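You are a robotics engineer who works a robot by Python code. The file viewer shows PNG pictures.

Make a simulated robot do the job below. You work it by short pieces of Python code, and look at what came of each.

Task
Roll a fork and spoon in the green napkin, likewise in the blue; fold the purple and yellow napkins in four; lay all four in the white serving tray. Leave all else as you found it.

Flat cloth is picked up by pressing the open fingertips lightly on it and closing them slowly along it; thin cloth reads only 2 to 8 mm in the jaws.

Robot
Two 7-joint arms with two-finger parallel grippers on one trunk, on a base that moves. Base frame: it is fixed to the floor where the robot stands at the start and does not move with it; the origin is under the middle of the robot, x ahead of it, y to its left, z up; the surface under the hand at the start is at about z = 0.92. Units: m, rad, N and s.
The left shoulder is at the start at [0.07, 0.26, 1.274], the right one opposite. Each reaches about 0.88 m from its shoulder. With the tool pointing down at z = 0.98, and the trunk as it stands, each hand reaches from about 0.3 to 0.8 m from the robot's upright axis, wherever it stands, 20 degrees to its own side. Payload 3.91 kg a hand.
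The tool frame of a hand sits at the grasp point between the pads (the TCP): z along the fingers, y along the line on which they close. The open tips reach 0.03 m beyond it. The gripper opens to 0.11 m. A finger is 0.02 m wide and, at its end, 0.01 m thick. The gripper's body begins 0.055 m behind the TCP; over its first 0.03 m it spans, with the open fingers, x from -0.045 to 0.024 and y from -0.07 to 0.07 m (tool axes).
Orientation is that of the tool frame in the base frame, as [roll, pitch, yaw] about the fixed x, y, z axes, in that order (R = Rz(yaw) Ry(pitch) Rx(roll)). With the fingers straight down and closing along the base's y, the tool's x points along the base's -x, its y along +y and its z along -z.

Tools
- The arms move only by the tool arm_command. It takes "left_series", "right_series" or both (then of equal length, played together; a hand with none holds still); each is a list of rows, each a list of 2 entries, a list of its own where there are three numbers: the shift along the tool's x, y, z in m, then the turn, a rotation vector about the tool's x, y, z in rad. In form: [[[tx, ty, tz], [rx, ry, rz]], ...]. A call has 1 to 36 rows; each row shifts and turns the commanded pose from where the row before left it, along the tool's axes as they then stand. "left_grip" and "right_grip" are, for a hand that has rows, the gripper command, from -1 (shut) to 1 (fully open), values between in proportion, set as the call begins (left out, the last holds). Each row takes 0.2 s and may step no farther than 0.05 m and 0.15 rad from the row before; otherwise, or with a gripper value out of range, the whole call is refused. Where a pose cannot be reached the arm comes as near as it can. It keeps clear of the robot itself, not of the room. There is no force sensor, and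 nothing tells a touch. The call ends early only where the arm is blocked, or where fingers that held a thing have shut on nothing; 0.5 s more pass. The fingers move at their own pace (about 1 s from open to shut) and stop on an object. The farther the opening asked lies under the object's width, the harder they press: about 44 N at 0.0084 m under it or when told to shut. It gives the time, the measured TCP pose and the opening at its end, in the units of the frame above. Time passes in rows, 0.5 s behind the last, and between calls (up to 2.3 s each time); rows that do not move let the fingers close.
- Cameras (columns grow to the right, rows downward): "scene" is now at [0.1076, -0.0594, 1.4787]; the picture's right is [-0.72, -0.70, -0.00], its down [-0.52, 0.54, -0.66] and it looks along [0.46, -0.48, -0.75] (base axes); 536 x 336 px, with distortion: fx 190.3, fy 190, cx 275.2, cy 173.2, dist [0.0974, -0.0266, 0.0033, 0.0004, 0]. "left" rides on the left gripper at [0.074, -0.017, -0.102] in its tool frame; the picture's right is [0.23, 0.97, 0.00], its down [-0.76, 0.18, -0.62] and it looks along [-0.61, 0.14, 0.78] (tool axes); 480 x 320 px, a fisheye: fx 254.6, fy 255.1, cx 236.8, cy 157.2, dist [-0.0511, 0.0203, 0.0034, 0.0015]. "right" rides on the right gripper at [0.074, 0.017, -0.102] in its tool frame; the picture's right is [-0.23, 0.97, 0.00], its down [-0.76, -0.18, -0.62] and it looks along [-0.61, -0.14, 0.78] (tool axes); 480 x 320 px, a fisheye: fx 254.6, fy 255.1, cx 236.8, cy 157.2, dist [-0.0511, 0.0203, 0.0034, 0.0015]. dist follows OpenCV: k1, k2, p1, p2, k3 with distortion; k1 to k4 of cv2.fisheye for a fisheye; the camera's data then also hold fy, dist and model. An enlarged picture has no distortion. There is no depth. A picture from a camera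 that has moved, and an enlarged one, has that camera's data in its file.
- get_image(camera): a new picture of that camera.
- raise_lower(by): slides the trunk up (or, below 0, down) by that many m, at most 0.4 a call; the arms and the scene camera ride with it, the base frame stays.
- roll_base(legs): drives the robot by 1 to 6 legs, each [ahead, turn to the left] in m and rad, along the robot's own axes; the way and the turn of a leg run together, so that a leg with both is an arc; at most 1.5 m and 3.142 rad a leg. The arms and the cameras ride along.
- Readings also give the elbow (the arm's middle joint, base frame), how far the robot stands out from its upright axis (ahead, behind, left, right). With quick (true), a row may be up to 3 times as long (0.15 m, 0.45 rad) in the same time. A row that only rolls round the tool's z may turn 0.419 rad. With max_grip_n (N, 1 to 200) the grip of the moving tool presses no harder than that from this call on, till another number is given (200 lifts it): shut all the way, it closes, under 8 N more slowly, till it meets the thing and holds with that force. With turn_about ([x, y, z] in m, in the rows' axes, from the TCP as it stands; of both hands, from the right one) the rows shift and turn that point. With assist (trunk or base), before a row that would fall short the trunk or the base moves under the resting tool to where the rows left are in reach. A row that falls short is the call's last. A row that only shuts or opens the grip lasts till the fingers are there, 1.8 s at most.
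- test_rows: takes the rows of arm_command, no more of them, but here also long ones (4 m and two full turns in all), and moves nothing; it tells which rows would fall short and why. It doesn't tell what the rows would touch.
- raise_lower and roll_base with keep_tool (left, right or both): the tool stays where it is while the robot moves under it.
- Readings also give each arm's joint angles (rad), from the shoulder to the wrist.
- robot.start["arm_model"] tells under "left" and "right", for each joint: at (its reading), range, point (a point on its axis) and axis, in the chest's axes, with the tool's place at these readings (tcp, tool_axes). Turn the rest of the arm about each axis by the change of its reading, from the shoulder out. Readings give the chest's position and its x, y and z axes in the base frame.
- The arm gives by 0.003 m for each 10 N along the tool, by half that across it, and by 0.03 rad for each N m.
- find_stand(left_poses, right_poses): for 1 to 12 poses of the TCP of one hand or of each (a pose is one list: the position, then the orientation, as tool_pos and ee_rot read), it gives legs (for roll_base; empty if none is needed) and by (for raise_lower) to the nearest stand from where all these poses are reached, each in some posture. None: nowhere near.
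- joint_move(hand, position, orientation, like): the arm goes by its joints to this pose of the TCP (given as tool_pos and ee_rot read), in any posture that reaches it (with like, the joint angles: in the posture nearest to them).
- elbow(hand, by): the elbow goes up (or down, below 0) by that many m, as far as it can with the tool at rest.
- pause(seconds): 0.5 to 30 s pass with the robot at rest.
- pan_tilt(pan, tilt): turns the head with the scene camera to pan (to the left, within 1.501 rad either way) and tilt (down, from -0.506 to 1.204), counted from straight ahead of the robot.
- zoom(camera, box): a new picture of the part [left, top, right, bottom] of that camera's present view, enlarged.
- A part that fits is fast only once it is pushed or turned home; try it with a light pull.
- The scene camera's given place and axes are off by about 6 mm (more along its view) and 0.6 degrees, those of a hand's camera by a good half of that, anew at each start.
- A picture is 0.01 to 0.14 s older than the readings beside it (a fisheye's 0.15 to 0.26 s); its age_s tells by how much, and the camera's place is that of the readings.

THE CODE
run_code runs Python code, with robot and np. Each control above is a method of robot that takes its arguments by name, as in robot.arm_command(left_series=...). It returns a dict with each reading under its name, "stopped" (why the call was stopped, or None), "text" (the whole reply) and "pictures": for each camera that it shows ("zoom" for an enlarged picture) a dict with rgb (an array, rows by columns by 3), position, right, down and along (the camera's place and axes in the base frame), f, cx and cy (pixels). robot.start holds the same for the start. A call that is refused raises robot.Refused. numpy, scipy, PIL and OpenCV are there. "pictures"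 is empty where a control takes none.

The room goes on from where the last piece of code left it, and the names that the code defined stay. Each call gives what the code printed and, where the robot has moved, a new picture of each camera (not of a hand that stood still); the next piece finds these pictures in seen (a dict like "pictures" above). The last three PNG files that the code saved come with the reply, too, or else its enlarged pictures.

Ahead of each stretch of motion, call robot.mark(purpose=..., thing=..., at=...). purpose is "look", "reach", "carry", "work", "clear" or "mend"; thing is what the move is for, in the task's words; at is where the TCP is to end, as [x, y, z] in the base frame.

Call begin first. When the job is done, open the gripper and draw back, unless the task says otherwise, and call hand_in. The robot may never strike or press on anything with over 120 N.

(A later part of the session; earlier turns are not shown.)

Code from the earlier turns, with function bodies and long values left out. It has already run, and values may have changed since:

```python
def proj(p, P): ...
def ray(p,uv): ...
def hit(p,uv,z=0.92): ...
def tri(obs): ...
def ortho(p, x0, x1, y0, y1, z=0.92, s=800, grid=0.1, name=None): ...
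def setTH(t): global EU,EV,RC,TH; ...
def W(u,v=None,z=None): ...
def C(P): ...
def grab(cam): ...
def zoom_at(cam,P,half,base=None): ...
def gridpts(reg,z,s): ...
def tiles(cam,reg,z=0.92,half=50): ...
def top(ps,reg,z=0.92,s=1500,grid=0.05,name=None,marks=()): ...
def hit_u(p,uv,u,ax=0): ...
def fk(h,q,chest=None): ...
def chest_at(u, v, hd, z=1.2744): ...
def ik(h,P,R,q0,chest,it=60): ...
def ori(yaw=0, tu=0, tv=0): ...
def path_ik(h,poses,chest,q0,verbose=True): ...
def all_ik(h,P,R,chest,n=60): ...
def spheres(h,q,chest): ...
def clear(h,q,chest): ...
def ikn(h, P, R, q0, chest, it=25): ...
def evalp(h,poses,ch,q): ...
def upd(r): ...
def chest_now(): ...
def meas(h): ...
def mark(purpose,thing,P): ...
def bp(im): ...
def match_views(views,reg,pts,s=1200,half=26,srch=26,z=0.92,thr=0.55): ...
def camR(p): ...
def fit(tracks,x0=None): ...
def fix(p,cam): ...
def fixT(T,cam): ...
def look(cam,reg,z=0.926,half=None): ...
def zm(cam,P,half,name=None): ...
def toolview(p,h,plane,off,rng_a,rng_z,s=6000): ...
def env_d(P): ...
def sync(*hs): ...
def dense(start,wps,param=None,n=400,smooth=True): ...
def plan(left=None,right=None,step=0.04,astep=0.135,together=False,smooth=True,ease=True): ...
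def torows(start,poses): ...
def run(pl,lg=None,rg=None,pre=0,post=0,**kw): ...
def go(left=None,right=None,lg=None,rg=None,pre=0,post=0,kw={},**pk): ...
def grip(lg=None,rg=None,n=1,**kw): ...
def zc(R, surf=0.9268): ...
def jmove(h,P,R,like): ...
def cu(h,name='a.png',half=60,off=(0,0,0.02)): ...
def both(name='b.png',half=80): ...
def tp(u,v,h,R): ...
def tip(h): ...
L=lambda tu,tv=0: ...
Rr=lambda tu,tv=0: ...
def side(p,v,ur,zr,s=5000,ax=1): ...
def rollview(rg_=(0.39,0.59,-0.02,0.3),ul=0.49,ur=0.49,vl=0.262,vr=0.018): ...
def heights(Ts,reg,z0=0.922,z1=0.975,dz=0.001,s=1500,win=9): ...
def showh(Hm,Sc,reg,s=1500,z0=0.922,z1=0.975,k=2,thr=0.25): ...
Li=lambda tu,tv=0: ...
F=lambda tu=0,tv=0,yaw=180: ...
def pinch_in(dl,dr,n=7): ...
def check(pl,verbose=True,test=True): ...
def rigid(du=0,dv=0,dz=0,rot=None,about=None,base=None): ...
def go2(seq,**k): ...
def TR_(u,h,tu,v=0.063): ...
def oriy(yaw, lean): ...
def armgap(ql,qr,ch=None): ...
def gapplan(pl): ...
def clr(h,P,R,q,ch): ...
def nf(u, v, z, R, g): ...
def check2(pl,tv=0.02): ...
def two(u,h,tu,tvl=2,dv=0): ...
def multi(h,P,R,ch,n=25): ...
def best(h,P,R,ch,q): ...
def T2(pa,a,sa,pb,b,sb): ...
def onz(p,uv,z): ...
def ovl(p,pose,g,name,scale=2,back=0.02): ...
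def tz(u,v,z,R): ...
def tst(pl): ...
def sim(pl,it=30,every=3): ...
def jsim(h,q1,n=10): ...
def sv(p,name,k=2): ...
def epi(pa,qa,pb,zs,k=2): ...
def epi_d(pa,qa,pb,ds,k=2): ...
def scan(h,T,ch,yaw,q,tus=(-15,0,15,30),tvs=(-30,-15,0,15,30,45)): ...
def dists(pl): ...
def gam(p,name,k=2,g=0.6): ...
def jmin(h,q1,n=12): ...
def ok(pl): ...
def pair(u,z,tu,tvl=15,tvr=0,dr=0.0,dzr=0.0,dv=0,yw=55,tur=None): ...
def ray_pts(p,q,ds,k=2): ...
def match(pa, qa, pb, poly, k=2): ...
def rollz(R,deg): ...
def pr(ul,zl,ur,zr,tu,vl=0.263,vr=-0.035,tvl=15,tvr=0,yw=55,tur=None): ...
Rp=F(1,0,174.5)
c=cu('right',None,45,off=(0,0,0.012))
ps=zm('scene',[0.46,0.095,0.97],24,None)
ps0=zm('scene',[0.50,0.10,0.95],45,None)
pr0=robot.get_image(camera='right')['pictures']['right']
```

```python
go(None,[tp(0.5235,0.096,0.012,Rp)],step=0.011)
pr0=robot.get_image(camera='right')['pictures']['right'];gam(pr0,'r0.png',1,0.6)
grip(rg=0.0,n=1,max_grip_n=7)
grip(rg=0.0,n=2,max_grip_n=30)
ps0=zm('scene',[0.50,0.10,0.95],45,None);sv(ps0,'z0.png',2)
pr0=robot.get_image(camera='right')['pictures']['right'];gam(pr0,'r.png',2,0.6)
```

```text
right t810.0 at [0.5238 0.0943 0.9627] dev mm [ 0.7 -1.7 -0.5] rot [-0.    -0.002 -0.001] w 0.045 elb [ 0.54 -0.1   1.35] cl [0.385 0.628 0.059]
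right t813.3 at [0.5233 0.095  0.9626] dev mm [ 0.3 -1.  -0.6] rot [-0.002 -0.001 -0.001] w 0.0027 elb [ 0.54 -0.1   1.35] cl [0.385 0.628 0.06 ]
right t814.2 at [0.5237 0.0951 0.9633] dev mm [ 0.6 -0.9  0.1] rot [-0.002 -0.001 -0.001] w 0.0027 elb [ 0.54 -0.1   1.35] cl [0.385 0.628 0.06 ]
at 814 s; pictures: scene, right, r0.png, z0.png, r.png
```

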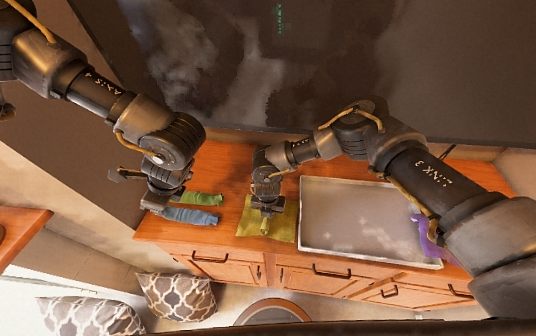

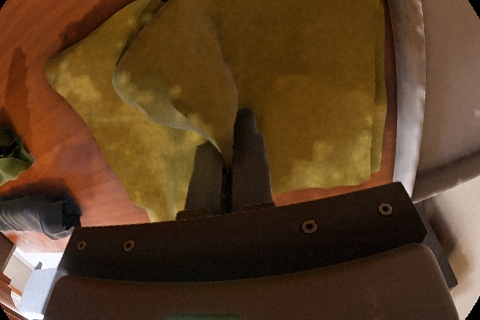

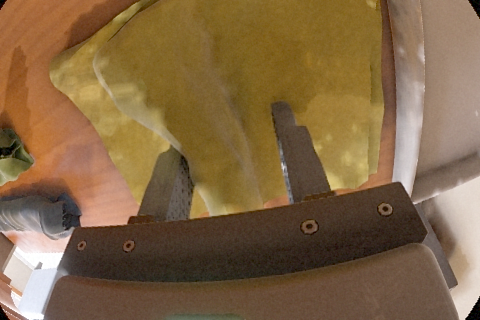

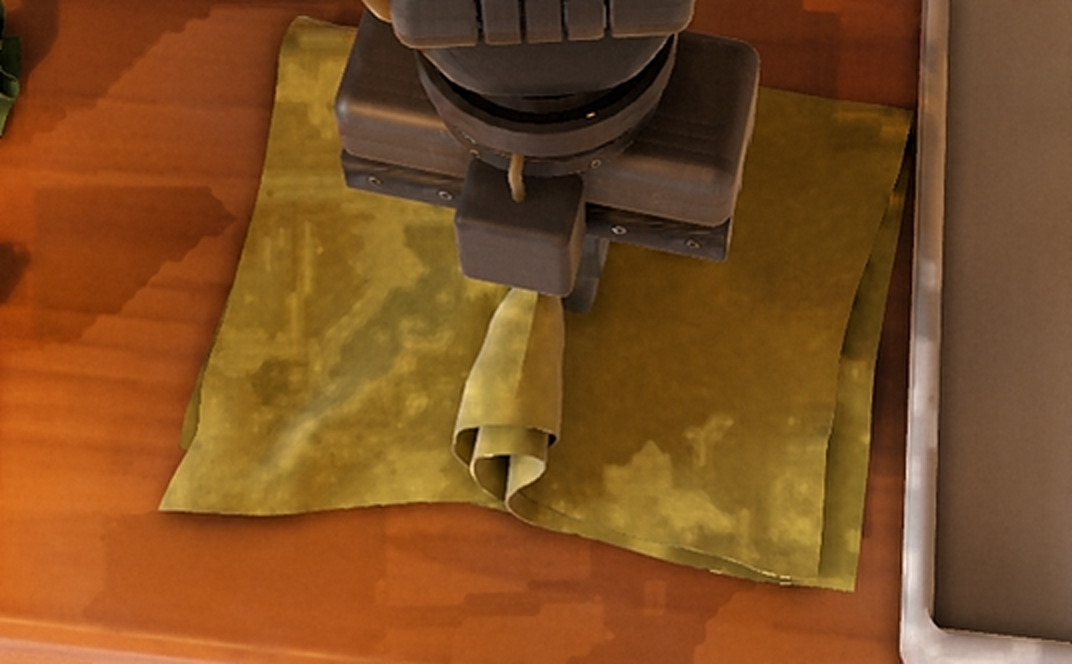

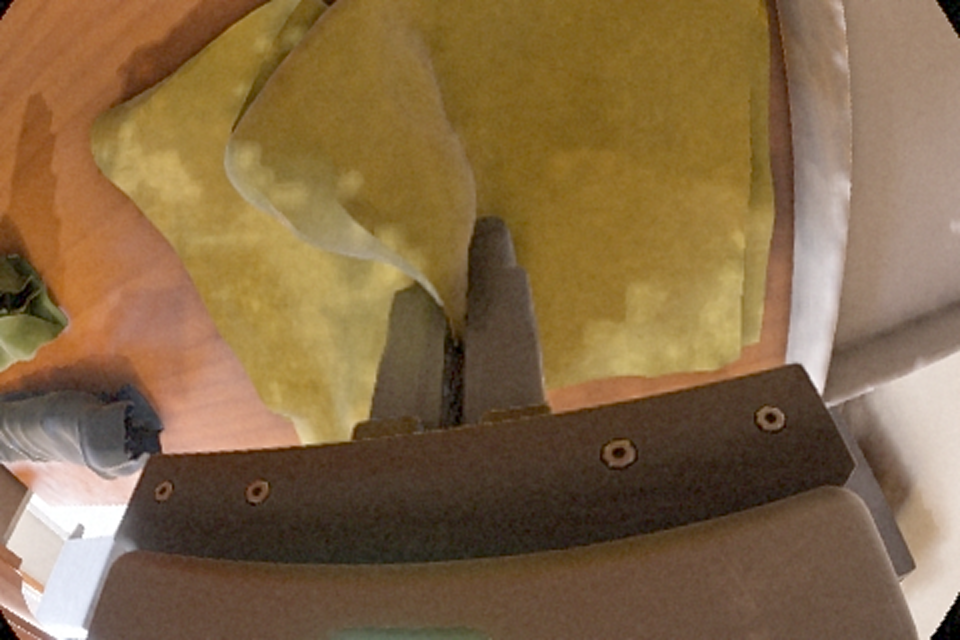

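```python
mark('work','yellow napkin',tp(0.5235,0.096,0.085,Rp)[0])
go(None,[tp(0.5235,0.096,0.085,Rp)],step=0.014)
ps0=zm('scene',[0.50,0.10,0.95],45,None);sv(ps0,'z0.png',2)
pr0=robot.get_image(camera='right')['pictures']['right'];gam(pr0,'r.png',2,0.6)
```

```text
right t816.0 at [0.5229 0.0948 1.0357] dev mm [-0.2 -1.2 -0.5] rot [-0.002  0.001 -0.001] w 0.0027 elb [ 0.55 -0.11  1.41] cl [0.385 0.628 0.051]
at 816 s; pictures: scene, right, z0.png, r.png
```

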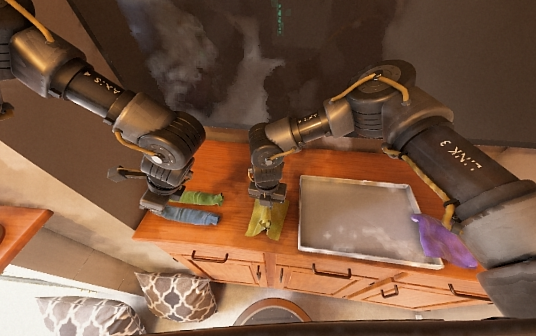

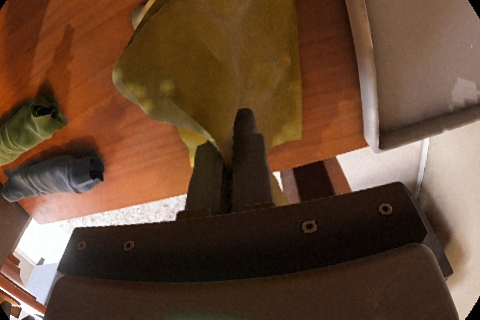

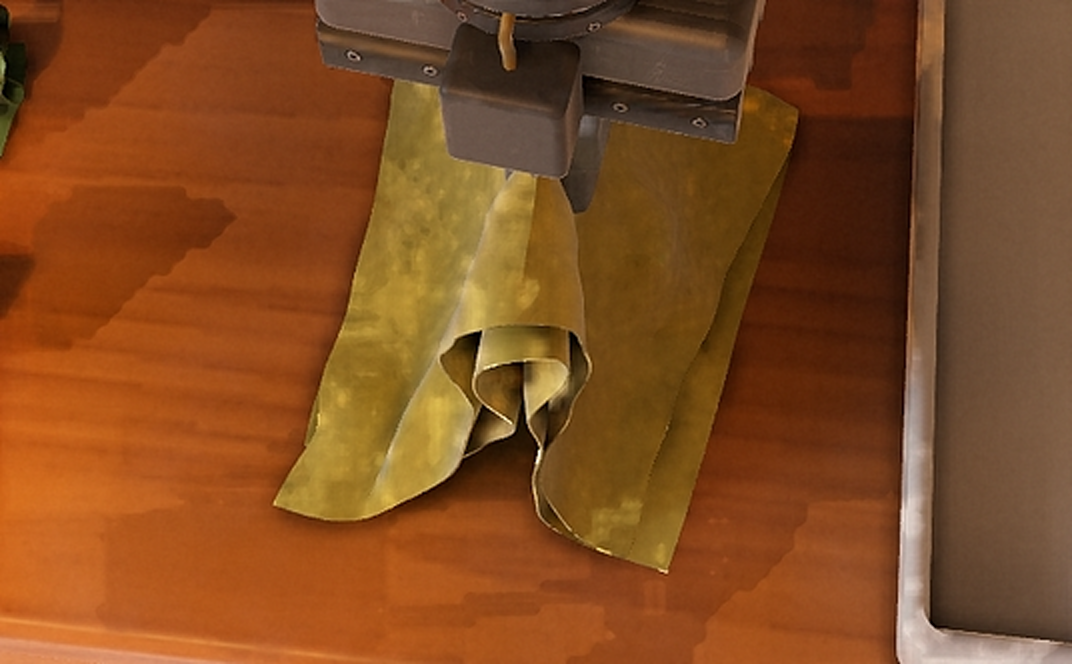

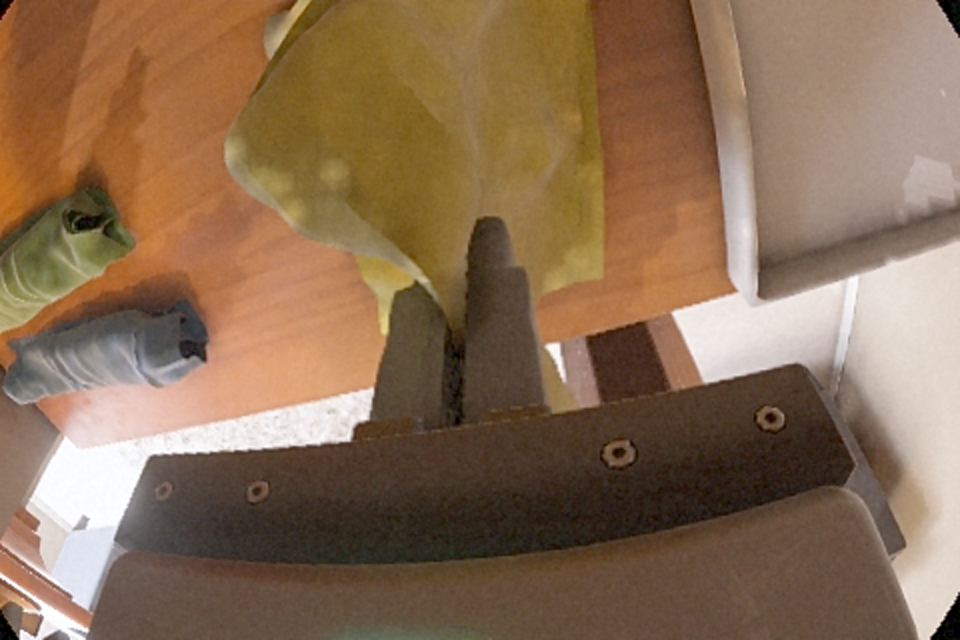

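```python
w1=[tp(0.524,0.092,0.145,F(1,3,175)),tp(0.528,0.04,0.15,F(1,12,178))]
w2=[tp(0.53,-0.04,0.138,F(2,22)),tp(0.53,-0.11,0.11,F(3,33)),tp(0.53,-0.16,0.068,F(3,42)),tp(0.53,-0.19,0.026,F(3,48))]
pl=plan(None,w1+w2,step=0.016,astep=0.08)
tst(pl);sim(pl,every=4);check2(pl)
```

```text
27 every row is in reach
r 0 0.000 0.33 [ 1.63 -0.08 -2.06  1.66 -1.08 -0.    0.4 ] elb [ 0.55 -0.11  1.42] wr [0.52 0.09 1.23] [0.38 0.63 0.05]
r 4 0.000 0.43 [ 1.75  0.03 -2.03  1.83 -1.01  0.01  0.43] elb [ 0.55 -0.15  1.47] wr [0.52 0.06 1.29] [0.4  0.62 0.05]
r 8 0.000 0.48 [ 1.7   0.31 -1.99  2.03 -0.95 -0.13  0.27] elb [ 0.56 -0.25  1.45] wr [ 0.52 -0.03  1.28] [0.48 0.54 0.04]
r 12 0.000 0.37 [ 1.59  0.6  -1.92  2.14 -0.9  -0.22  0.03] elb [ 0.54 -0.36  1.41] wr [ 0.52 -0.11  1.27] [0.55 0.43 0.06]
r 16 0.000 0.35 [ 1.39  0.89 -1.8   2.16 -0.8  -0.22 -0.31] elb [ 0.48 -0.46  1.36] wr [ 0.52 -0.19  1.23] [0.62 0.33 0.07]
r 20 0.000 0.45 [ 1.13  1.09 -1.64  2.06 -0.64 -0.07 -0.65] elb [ 0.41 -0.51  1.33] wr [ 0.52 -0.27  1.19] [0.69 0.28 0.1 ]
r 24 0.000 0.64 [ 0.88  1.16 -1.54  1.88 -0.49  0.15 -0.9 ] elb [ 0.38 -0.53  1.3 ] wr [ 0.52 -0.33  1.12] [0.74 0.26 0.12]
r 26 0.000 0.72 [ 0.79  1.15 -1.5   1.79 -0.45  0.24 -0.97] elb [ 0.37 -0.53  1.29] wr [ 0.52 -0.35  1.1 ] [0.75 0.26 0.13]
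right 27 rows; err 0.000 margin 0.33 clear L/R/TV/back [0.385 0.264 0.037 0.279] [ 0 25  7  7] q [ 1.    1.14 -1.81  1.8  -0.3   0.26 -0.91] elb [ 0.39 -0.53  1.31]
at 816 s; pictures: scene
```

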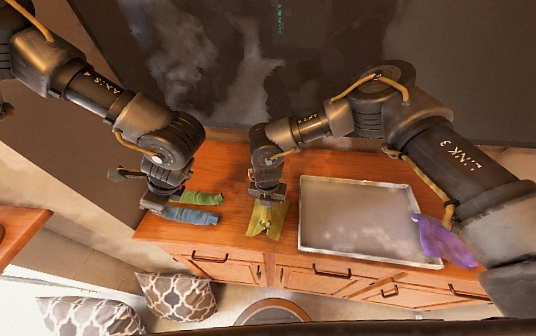

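```python
mark('carry','yellow napkin',w2[-1][0])
go(None,w1,step=0.018,astep=0.08)
ps0=zm('scene',[0.52,0.04,1.0],45,None);sv(ps0,'z0.png',2)
pr0=robot.get_image(camera='right')['pictures']['right'];gam(pr0,'r.png',2,0.6)
```

```text
right t818.3 at [0.5274 0.0336 1.1007] dev mm [-0.2 -1.4  0. ] rot [-0.004  0.003  0.001] w 0.0027 elb [ 0.56 -0.24  1.45] cl [0.463 0.555 0.036]
at 819 s; pictures: scene, right, z0.png, r.png
```

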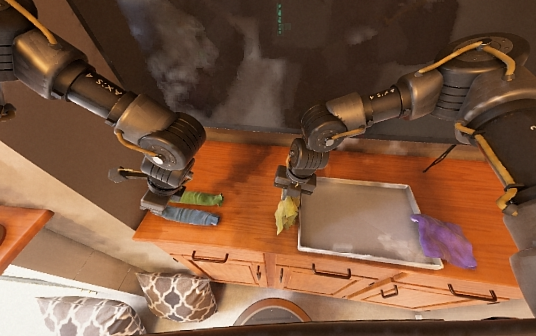

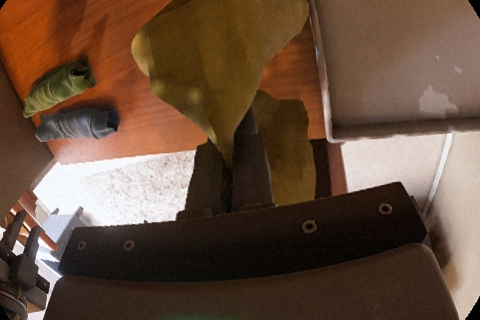

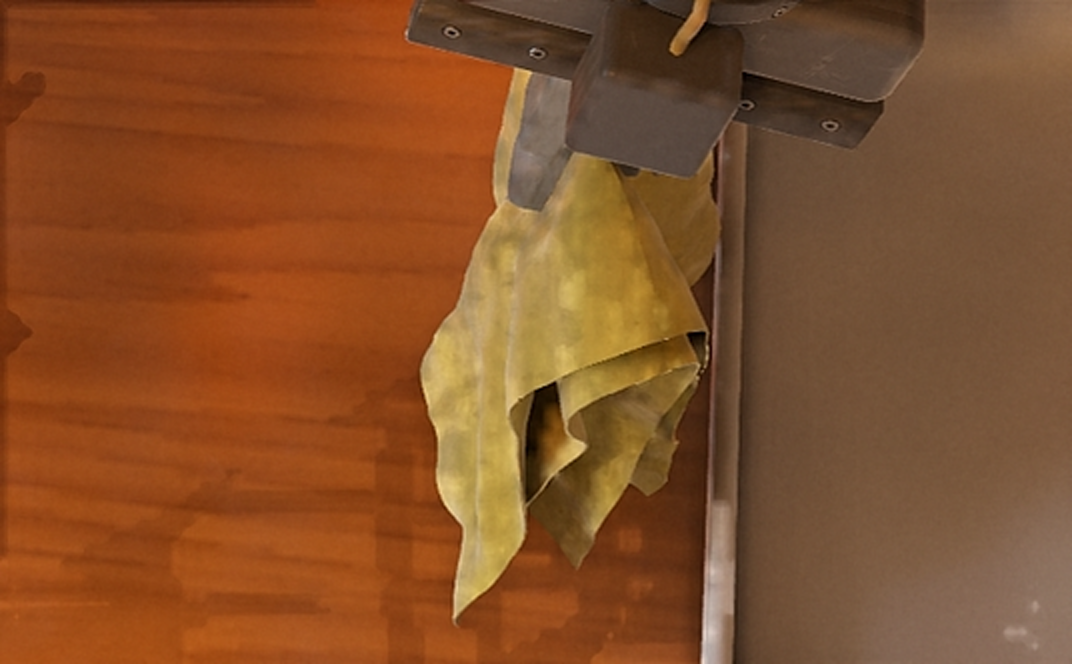

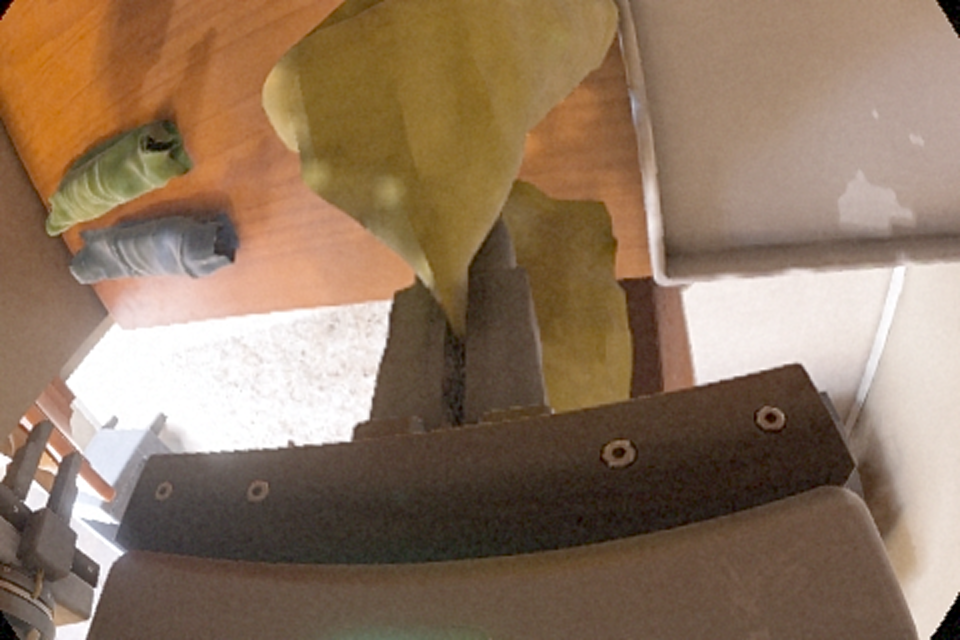

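```python
w2=[tp(0.53,-0.02,0.135,F(2,22)),tp(0.53,-0.07,0.102,F(3,33)),tp(0.53,-0.125,0.07,F(3,43))]
pl=plan(None,w2,step=0.014,astep=0.08);check2(pl)
run(pl)
ps0=zm('scene',[0.52,-0.08,0.96],45,None);sv(ps0,'z0.png',2)
pr0=robot.get_image(camera='right')['pictures']['right'];gam(pr0,'r.png',2,0.6)
```

```text
right 16 rows; err 0.000 margin 0.38 clear L/R/TV/back [0.469 0.285 0.036 0.278] [ 0 15  0  0] q [ 1.15  1.06 -1.81  1.99 -0.43 -0.01 -0.71] elb [ 0.42 -0.51  1.32]
right t823.9 at [ 0.5288 -0.1416  1.0158] dev mm [-0.  -0.3  1.1] rot [-0.004  0.001 -0.003] w 0.0027 elb [ 0.44 -0.5   1.34] cl [0.682 0.29  0.109]
at 824 s; pictures: scene, right, z0.png, r.png
```

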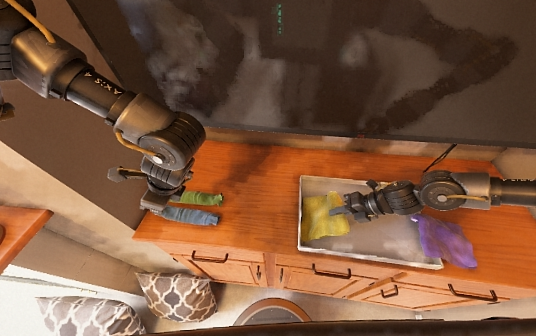

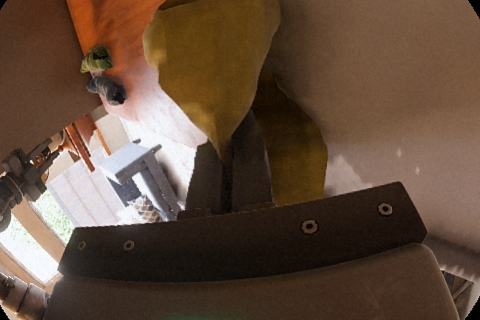

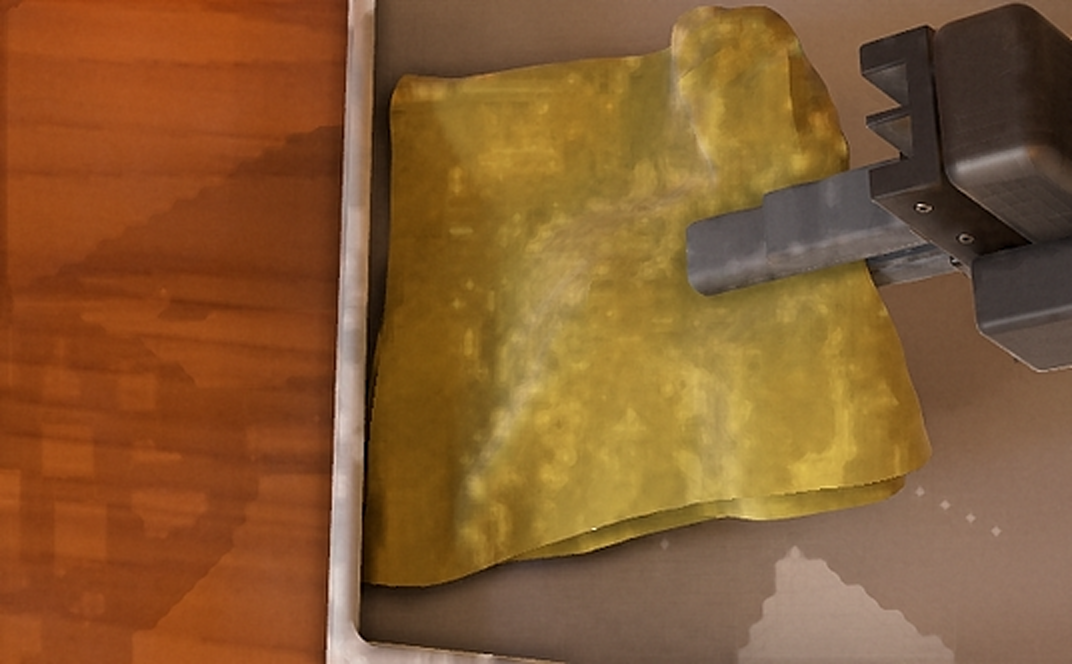

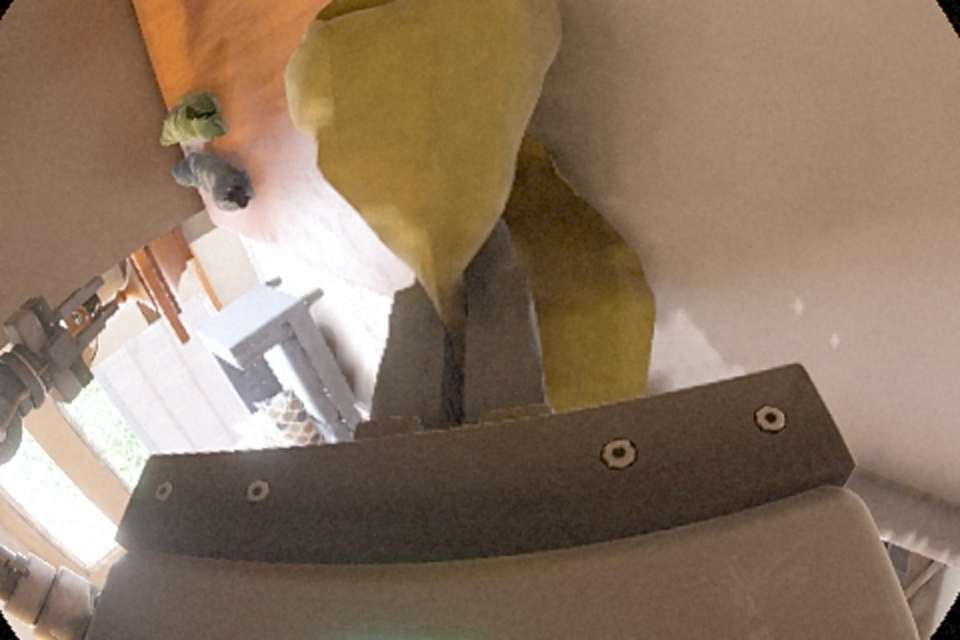

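```python
for q,z in [((365,583),0.94),((398,76),0.935),((520,563),0.935),((660,52),0.945)]: print(q,np.round(onz(ps0,np.array(q)/2,z),3))
pl=plan(None,[tp(0.528,-0.16,0.048,F(3,50)),tp(0.526,-0.188,0.026,F(3,55))],step=0.012,astep=0.08);check2(pl)
run(pl)
ps0=zm('scene',[0.52,-0.14,0.94],45,None);sv(ps0,'z0.png',2)
pr0=robot.get_image(camera='right')['pictures']['right'];gam(pr0,'r.png',2,0.6)
```

```text
(365, 583) [ 0.446 -0.029  0.94 ]
(398, 76) [ 0.626 -0.036  0.935]
(520, 563) [ 0.459 -0.076  0.935]
(660, 52) [ 0.64  -0.125  0.945]
right 8 rows; err 0.000 margin 0.53 clear L/R/TV/back [0.688 0.264 0.111 0.294] [0 7 0 0] q [ 0.95  1.14 -1.83  1.74 -0.17  0.4  -0.93] elb [ 0.38 -0.53  1.3 ]
right t825.9 at [ 0.5248 -0.2084  0.9678] dev mm [-0.1 -0.7  0.9] rot [-0.003  0.001 -0.005] w 0.0027 elb [ 0.39 -0.52  1.31] cl [0.755 0.267 0.149]
at 826 s; pictures: scene, right, z0.png, r.png
```

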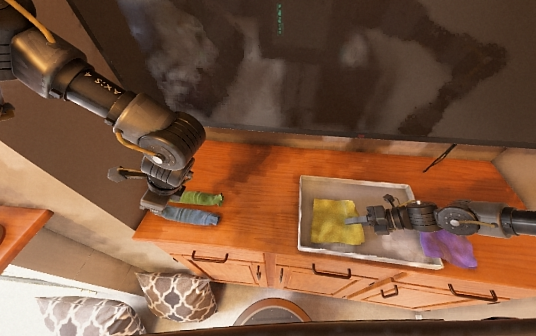

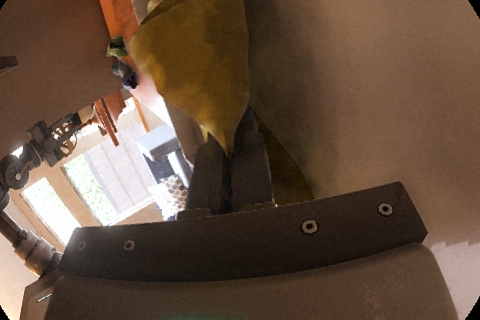

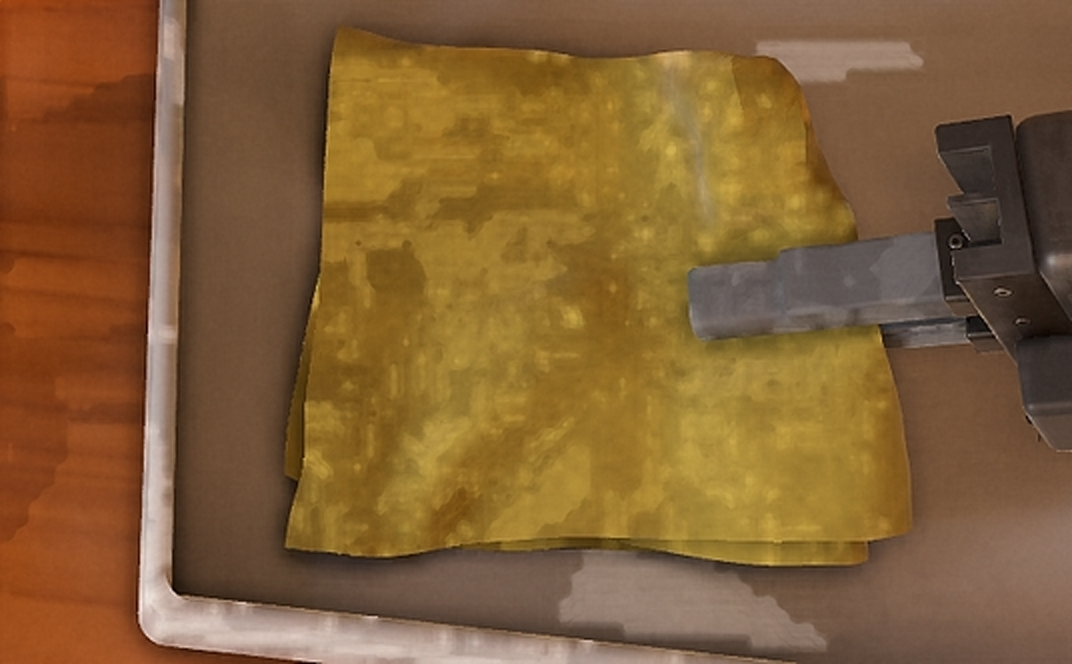

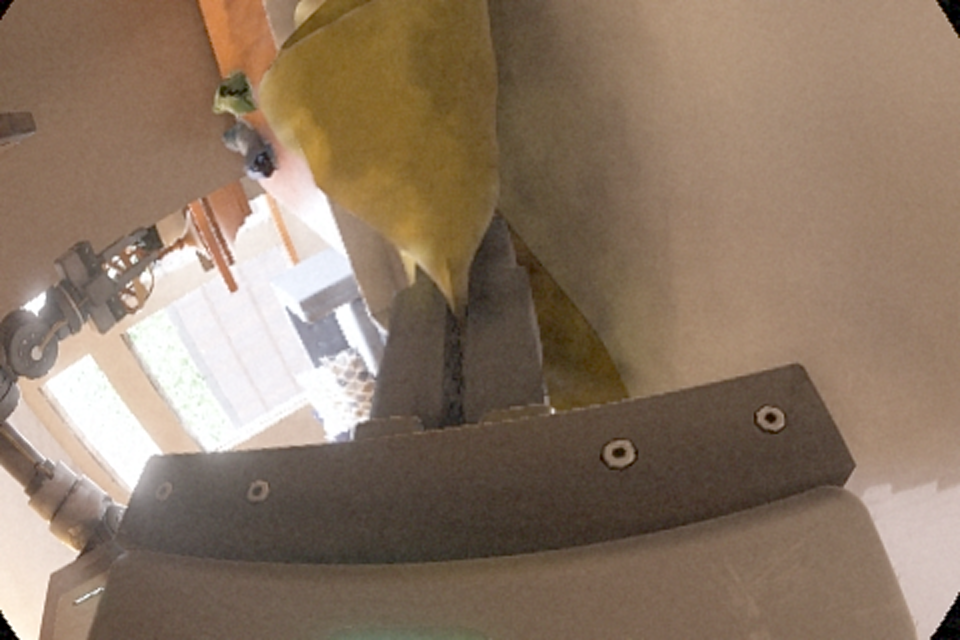

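```python
for q,z in [((287,548),0.932),((340,27),0.935),((600,58),0.935),((865,563),0.935),((910,530),0.945)]: print(q,np.round(onz(ps0,np.array(q)/2,z),3))
for q in [(735,58),(775,58),(805,95),(810,160),(850,200)]:
    print(q);epi_d(ps0,q,pr0,[0.72,0.74,0.76,0.78,0.80])
ps1=zm('scene',[0.60,-0.2,0.96],18,None);gam(ps1,'z1.png',2,0.8)
```

```text
(287, 548) [ 0.449 -0.063  0.932]
(340, 27) [ 0.629 -0.08   0.935]
(600, 58) [ 0.627 -0.168  0.935]
(865, 563) [ 0.463 -0.231  0.935]
(910, 530) [ 0.47  -0.242  0.945]
(735, 58)
   [ 0.572 -0.178  1.03 ] [153. 207.]
   [ 0.583 -0.184  1.013] [198. 141.]
   [ 0.593 -0.19   0.997] [252.  71.]
   [ 0.603 -0.196  0.981] [315.   1.]
   [ 0.613 -0.202  0.965] [383. -62.]
(775, 58)
   [ 0.572 -0.189  1.033] [141. 227.]
   [ 0.582 -0.195  1.017] [187. 156.]
   [ 0.592 -0.201  1.001] [245.  78.]
   [ 0.602 -0.208  0.985] [315.   1.]
   [ 0.612 -0.214  0.969] [391. -70.]
(805, 95)
   [ 0.562 -0.197  1.03 ] [170. 269.]
   [ 0.572 -0.203  1.014] [220. 199.]
   [ 0.582 -0.21   0.998] [283. 121.]
   [ 0.592 -0.216  0.982] [359.  41.]
   [ 0.601 -0.223  0.966] [442. -32.]
(810, 160)
   [ 0.546 -0.199  1.021] [236. 314.]
   [ 0.555 -0.205  1.005] [290. 252.]
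   [ 0.565 -0.212  0.989] [357. 184.]
   [ 0.574 -0.219  0.972] [432. 113.]
   [ 0.583 -0.225  0.956] [511.  46.]
(850, 200)
   [ 0.535 -0.209  1.02 ] [272. 368.]
   [ 0.544 -0.216  1.003] [332. 310.]
   [ 0.553 -0.223  0.987] [405. 244.]
   [ 0.563 -0.23   0.97 ] [487. 173.]
   [ 0.572 -0.237  0.954] [571. 105.]
at 826 s; pictures: z1.png
```

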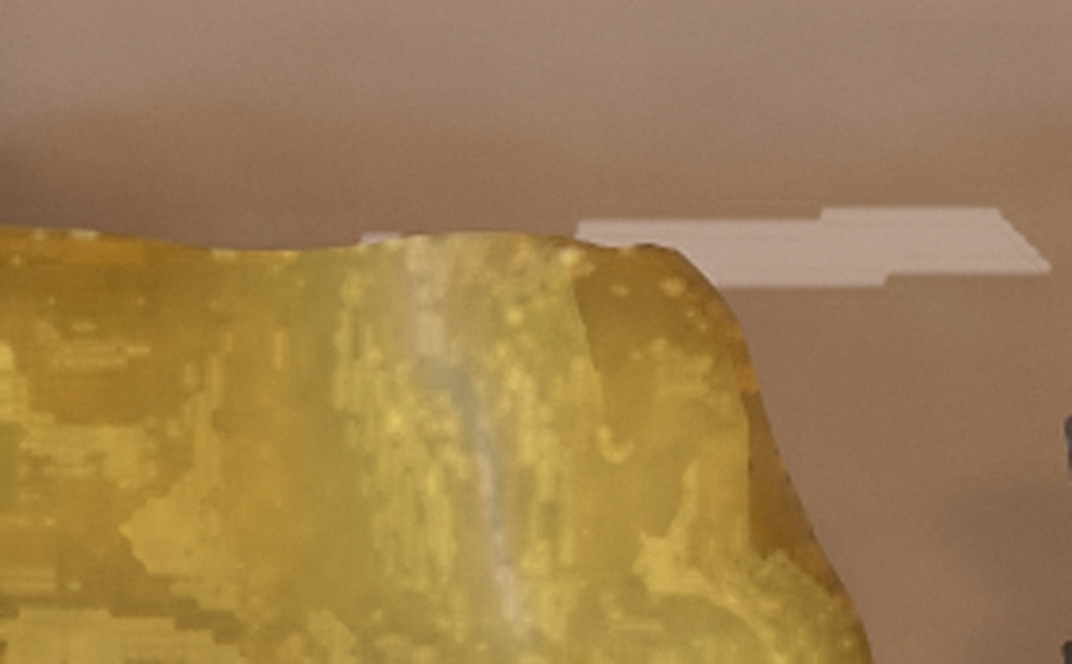

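```python
go(None,[tp(0.517,-0.194,0.027,F(3,55))],step=0.008)
mark('clear','yellow napkin',tp(0.517,-0.28,0.06,F(3,45))[0])
grip(rg=0.022,n=1)
pl=plan(None,[tp(0.517,-0.255,0.028,F(3,55)),tp(0.517,-0.285,0.05,F(3,48)),tp(0.52,-0.32,0.09,F(3,25))],step=0.016,astep=0.1);check2(pl)
run(pl)
ps0=zm('scene',[0.54,-0.16,0.94],45,None);sv(ps0,'z0.png',2)
ps1=zm('scene',[0.52,-0.50,0.94],40,None);sv(ps1,'z1.png',2)
```

```text
right t826.8 at [ 0.5162 -0.2145  0.9686] dev mm [ 0.3 -0.9  0.7] rot [-0.004  0.001 -0.006] w 0.0027 elb [ 0.39 -0.53  1.32] cl [0.755 0.262 0.157]
right t827.6 at [ 0.5168 -0.2146  0.9693] dev mm [ 0.8 -0.9  1.4] rot [-0.004  0.003  0.002] w 0.0218 elb [ 0.39 -0.53  1.32] cl [0.755 0.262 0.155]
right 12 rows; err 0.000 margin 0.53 clear L/R/TV/back [0.755 0.231 0.099 0.304] [11 10 11 11] q [ 1.26  1.39 -1.73  1.98 -0.84  0.07 -0.89] elb [ 0.33 -0.57  1.38]
right t830.5 at [ 0.519  -0.3311  1.0406] dev mm [ 0.3 -1.   1.7] rot [-0.    -0.001  0.003] w 0.0218 elb [ 0.34 -0.57  1.39] cl [0.755 0.231 0.097]
at 831 s; pictures: scene, right, z0.png, z1.png
```

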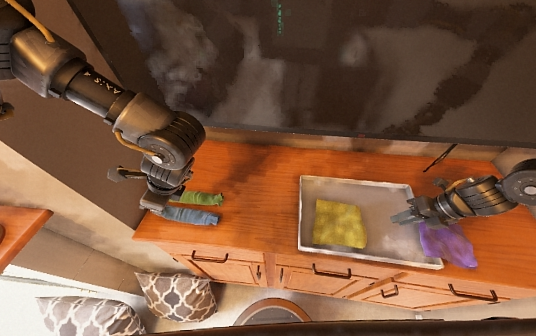

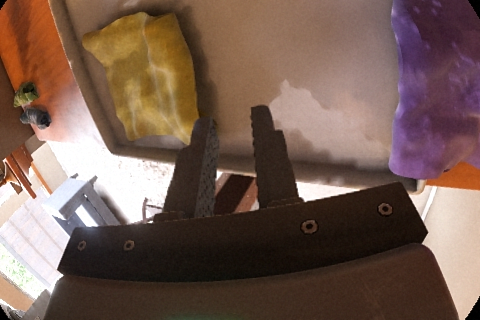

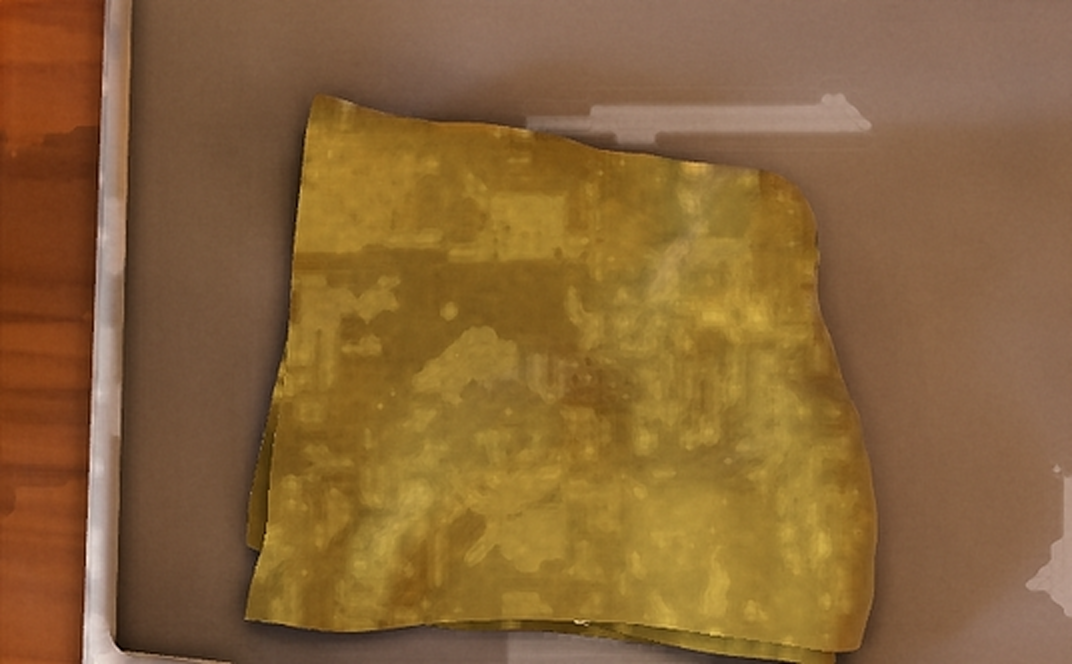

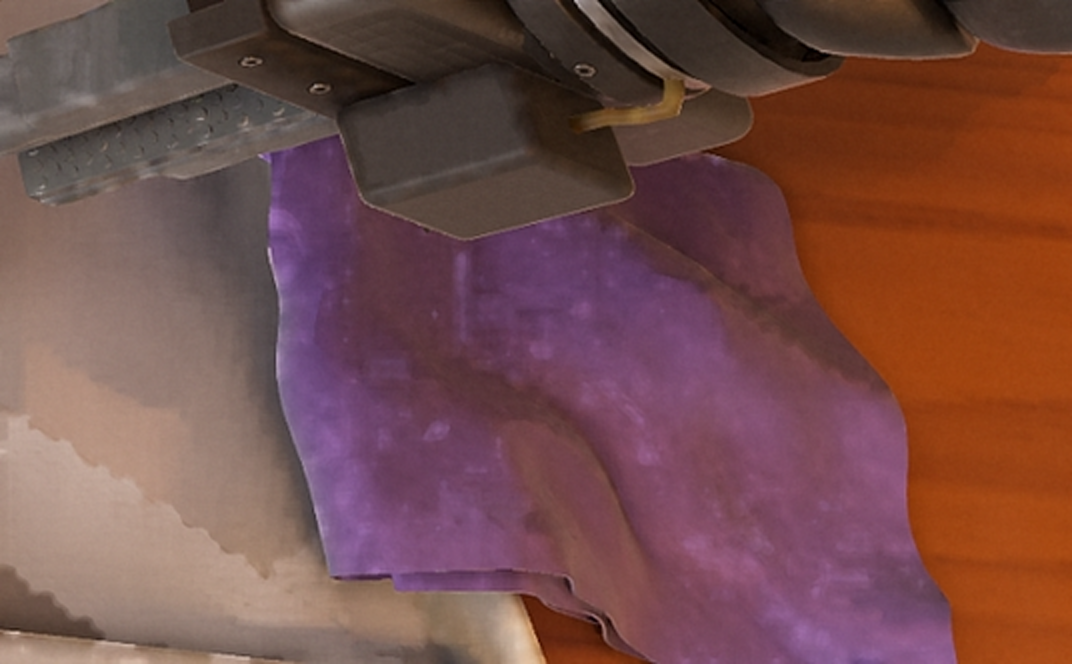

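```python
pRy=zm('right',[0.53,-0.16,0.94],80,None);gam(pRy,'r0.png',2,0.7)
pRp=robot.get_image(camera='right')['pictures']['right'];gam(pRp,'r.png',2,0.7)
```

```text
at 831 s; pictures: r0.png, r.png
```

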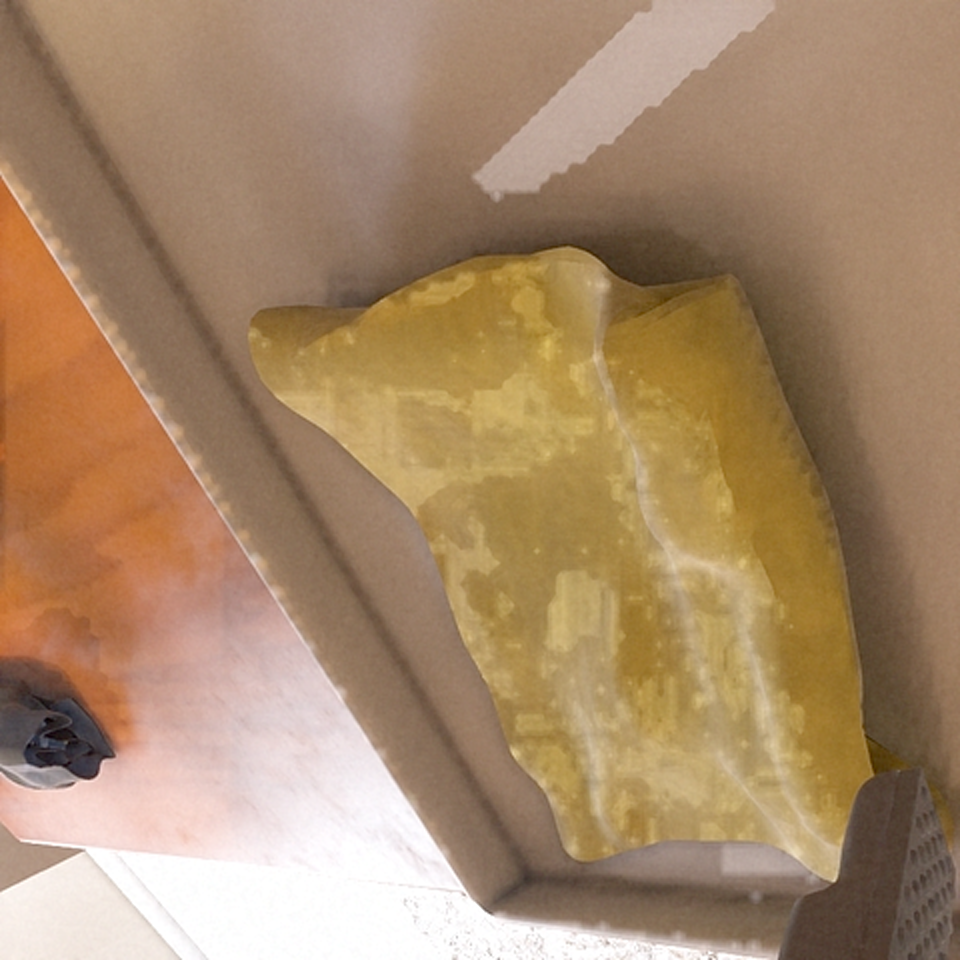

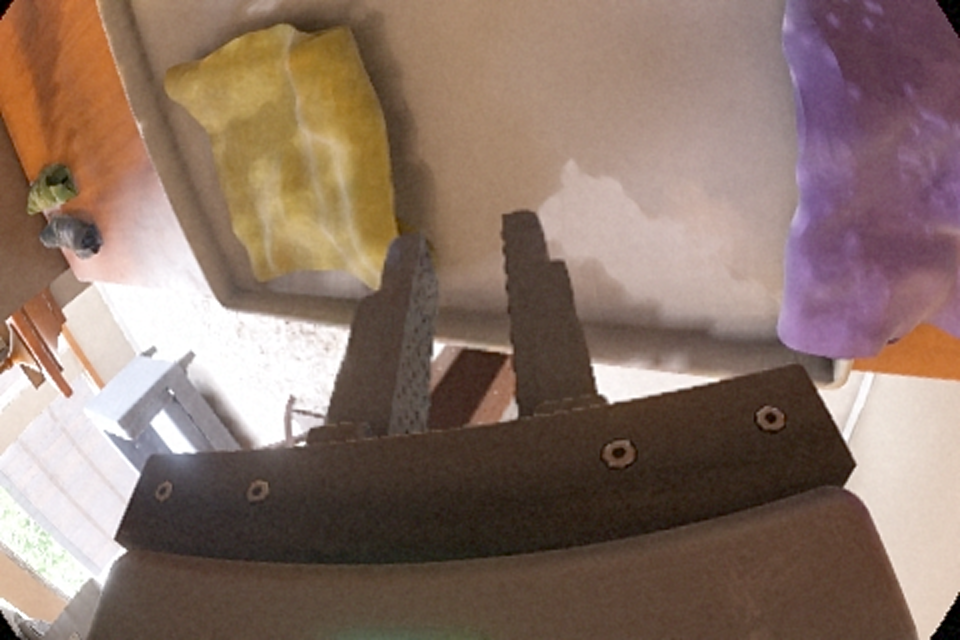

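```python
T2(ps0,(858,648),0.5,pRy,(836,880),0.5)
T2(ps0,(318,97),0.5,pRy,(255,318),0.5)
T2(ps0,(246,618),0.5,pRy,(575,860),0.5)
far=[(255,318),(365,308),(420,275),(480,255),(570,247),(605,265),(640,285),(730,275)]
for q in [(420,119),(520,130),(620,151),(700,161),(770,172),(810,205)]: match(ps0,q,pRy,far)
print('purple')
T2(ps1,(333,577),0.5,pRp,(780,335),0.5)
edge=[(780,335),(787,250),(800,200),(797,120),(785,50),(783,0)]
for q in [(315,500),(280,380),(270,250),(268,160)]: match(ps1,q,pRp,edge)
```

```text
[ 0.4534 -0.2282  0.9609] [array([-11.9, -13.7]), array([12.2, 10.9])]
[ 0.6148 -0.0889  0.9502] [array([0.1, 0.5]), array([-0.7, -0.5])]
[ 0.4409 -0.0686  0.9347] [array([3.1, 6.1]), array([-4.4, -3.1])]
(420, 119) -> [ 0.6105 -0.1223  0.9505] err 0.3 [335. 311.]
(520, 130) -> [ 0.6118 -0.1559  0.9477] err 0.5 [425. 273.]
(620, 151) -> [ 0.6095 -0.1891  0.9447] err 0.8 [536. 250.]
(700, 161) -> [ 0.6042 -0.2122  0.9523] err 0.8 [594. 260.]
(770, 172) -> [ 0.5976 -0.2309  0.9607] err 0.2 [644. 285.]
(810, 205) -> [ 0.5931 -0.2464  0.9503] err 21.9 [748. 288.]
purple
[ 0.4478 -0.4181  0.952 ] [array([7.4, 2.1]), array([-2.4, -2.2])]
(315, 500) -> [ 0.4686 -0.4191  0.9486] err 0.5 [784. 286.]
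(280, 380) -> [ 0.4994 -0.4206  0.9484] err 0.4 [795. 219.]
(270, 250) -> [ 0.5272 -0.4176  0.9652] err 0.2 [799. 166.]
(268, 160) -> [ 0.5449 -0.4143  0.9806] err 0.7 [797. 127.]
at 831 s; pictures: none, as the robot has not moved
```

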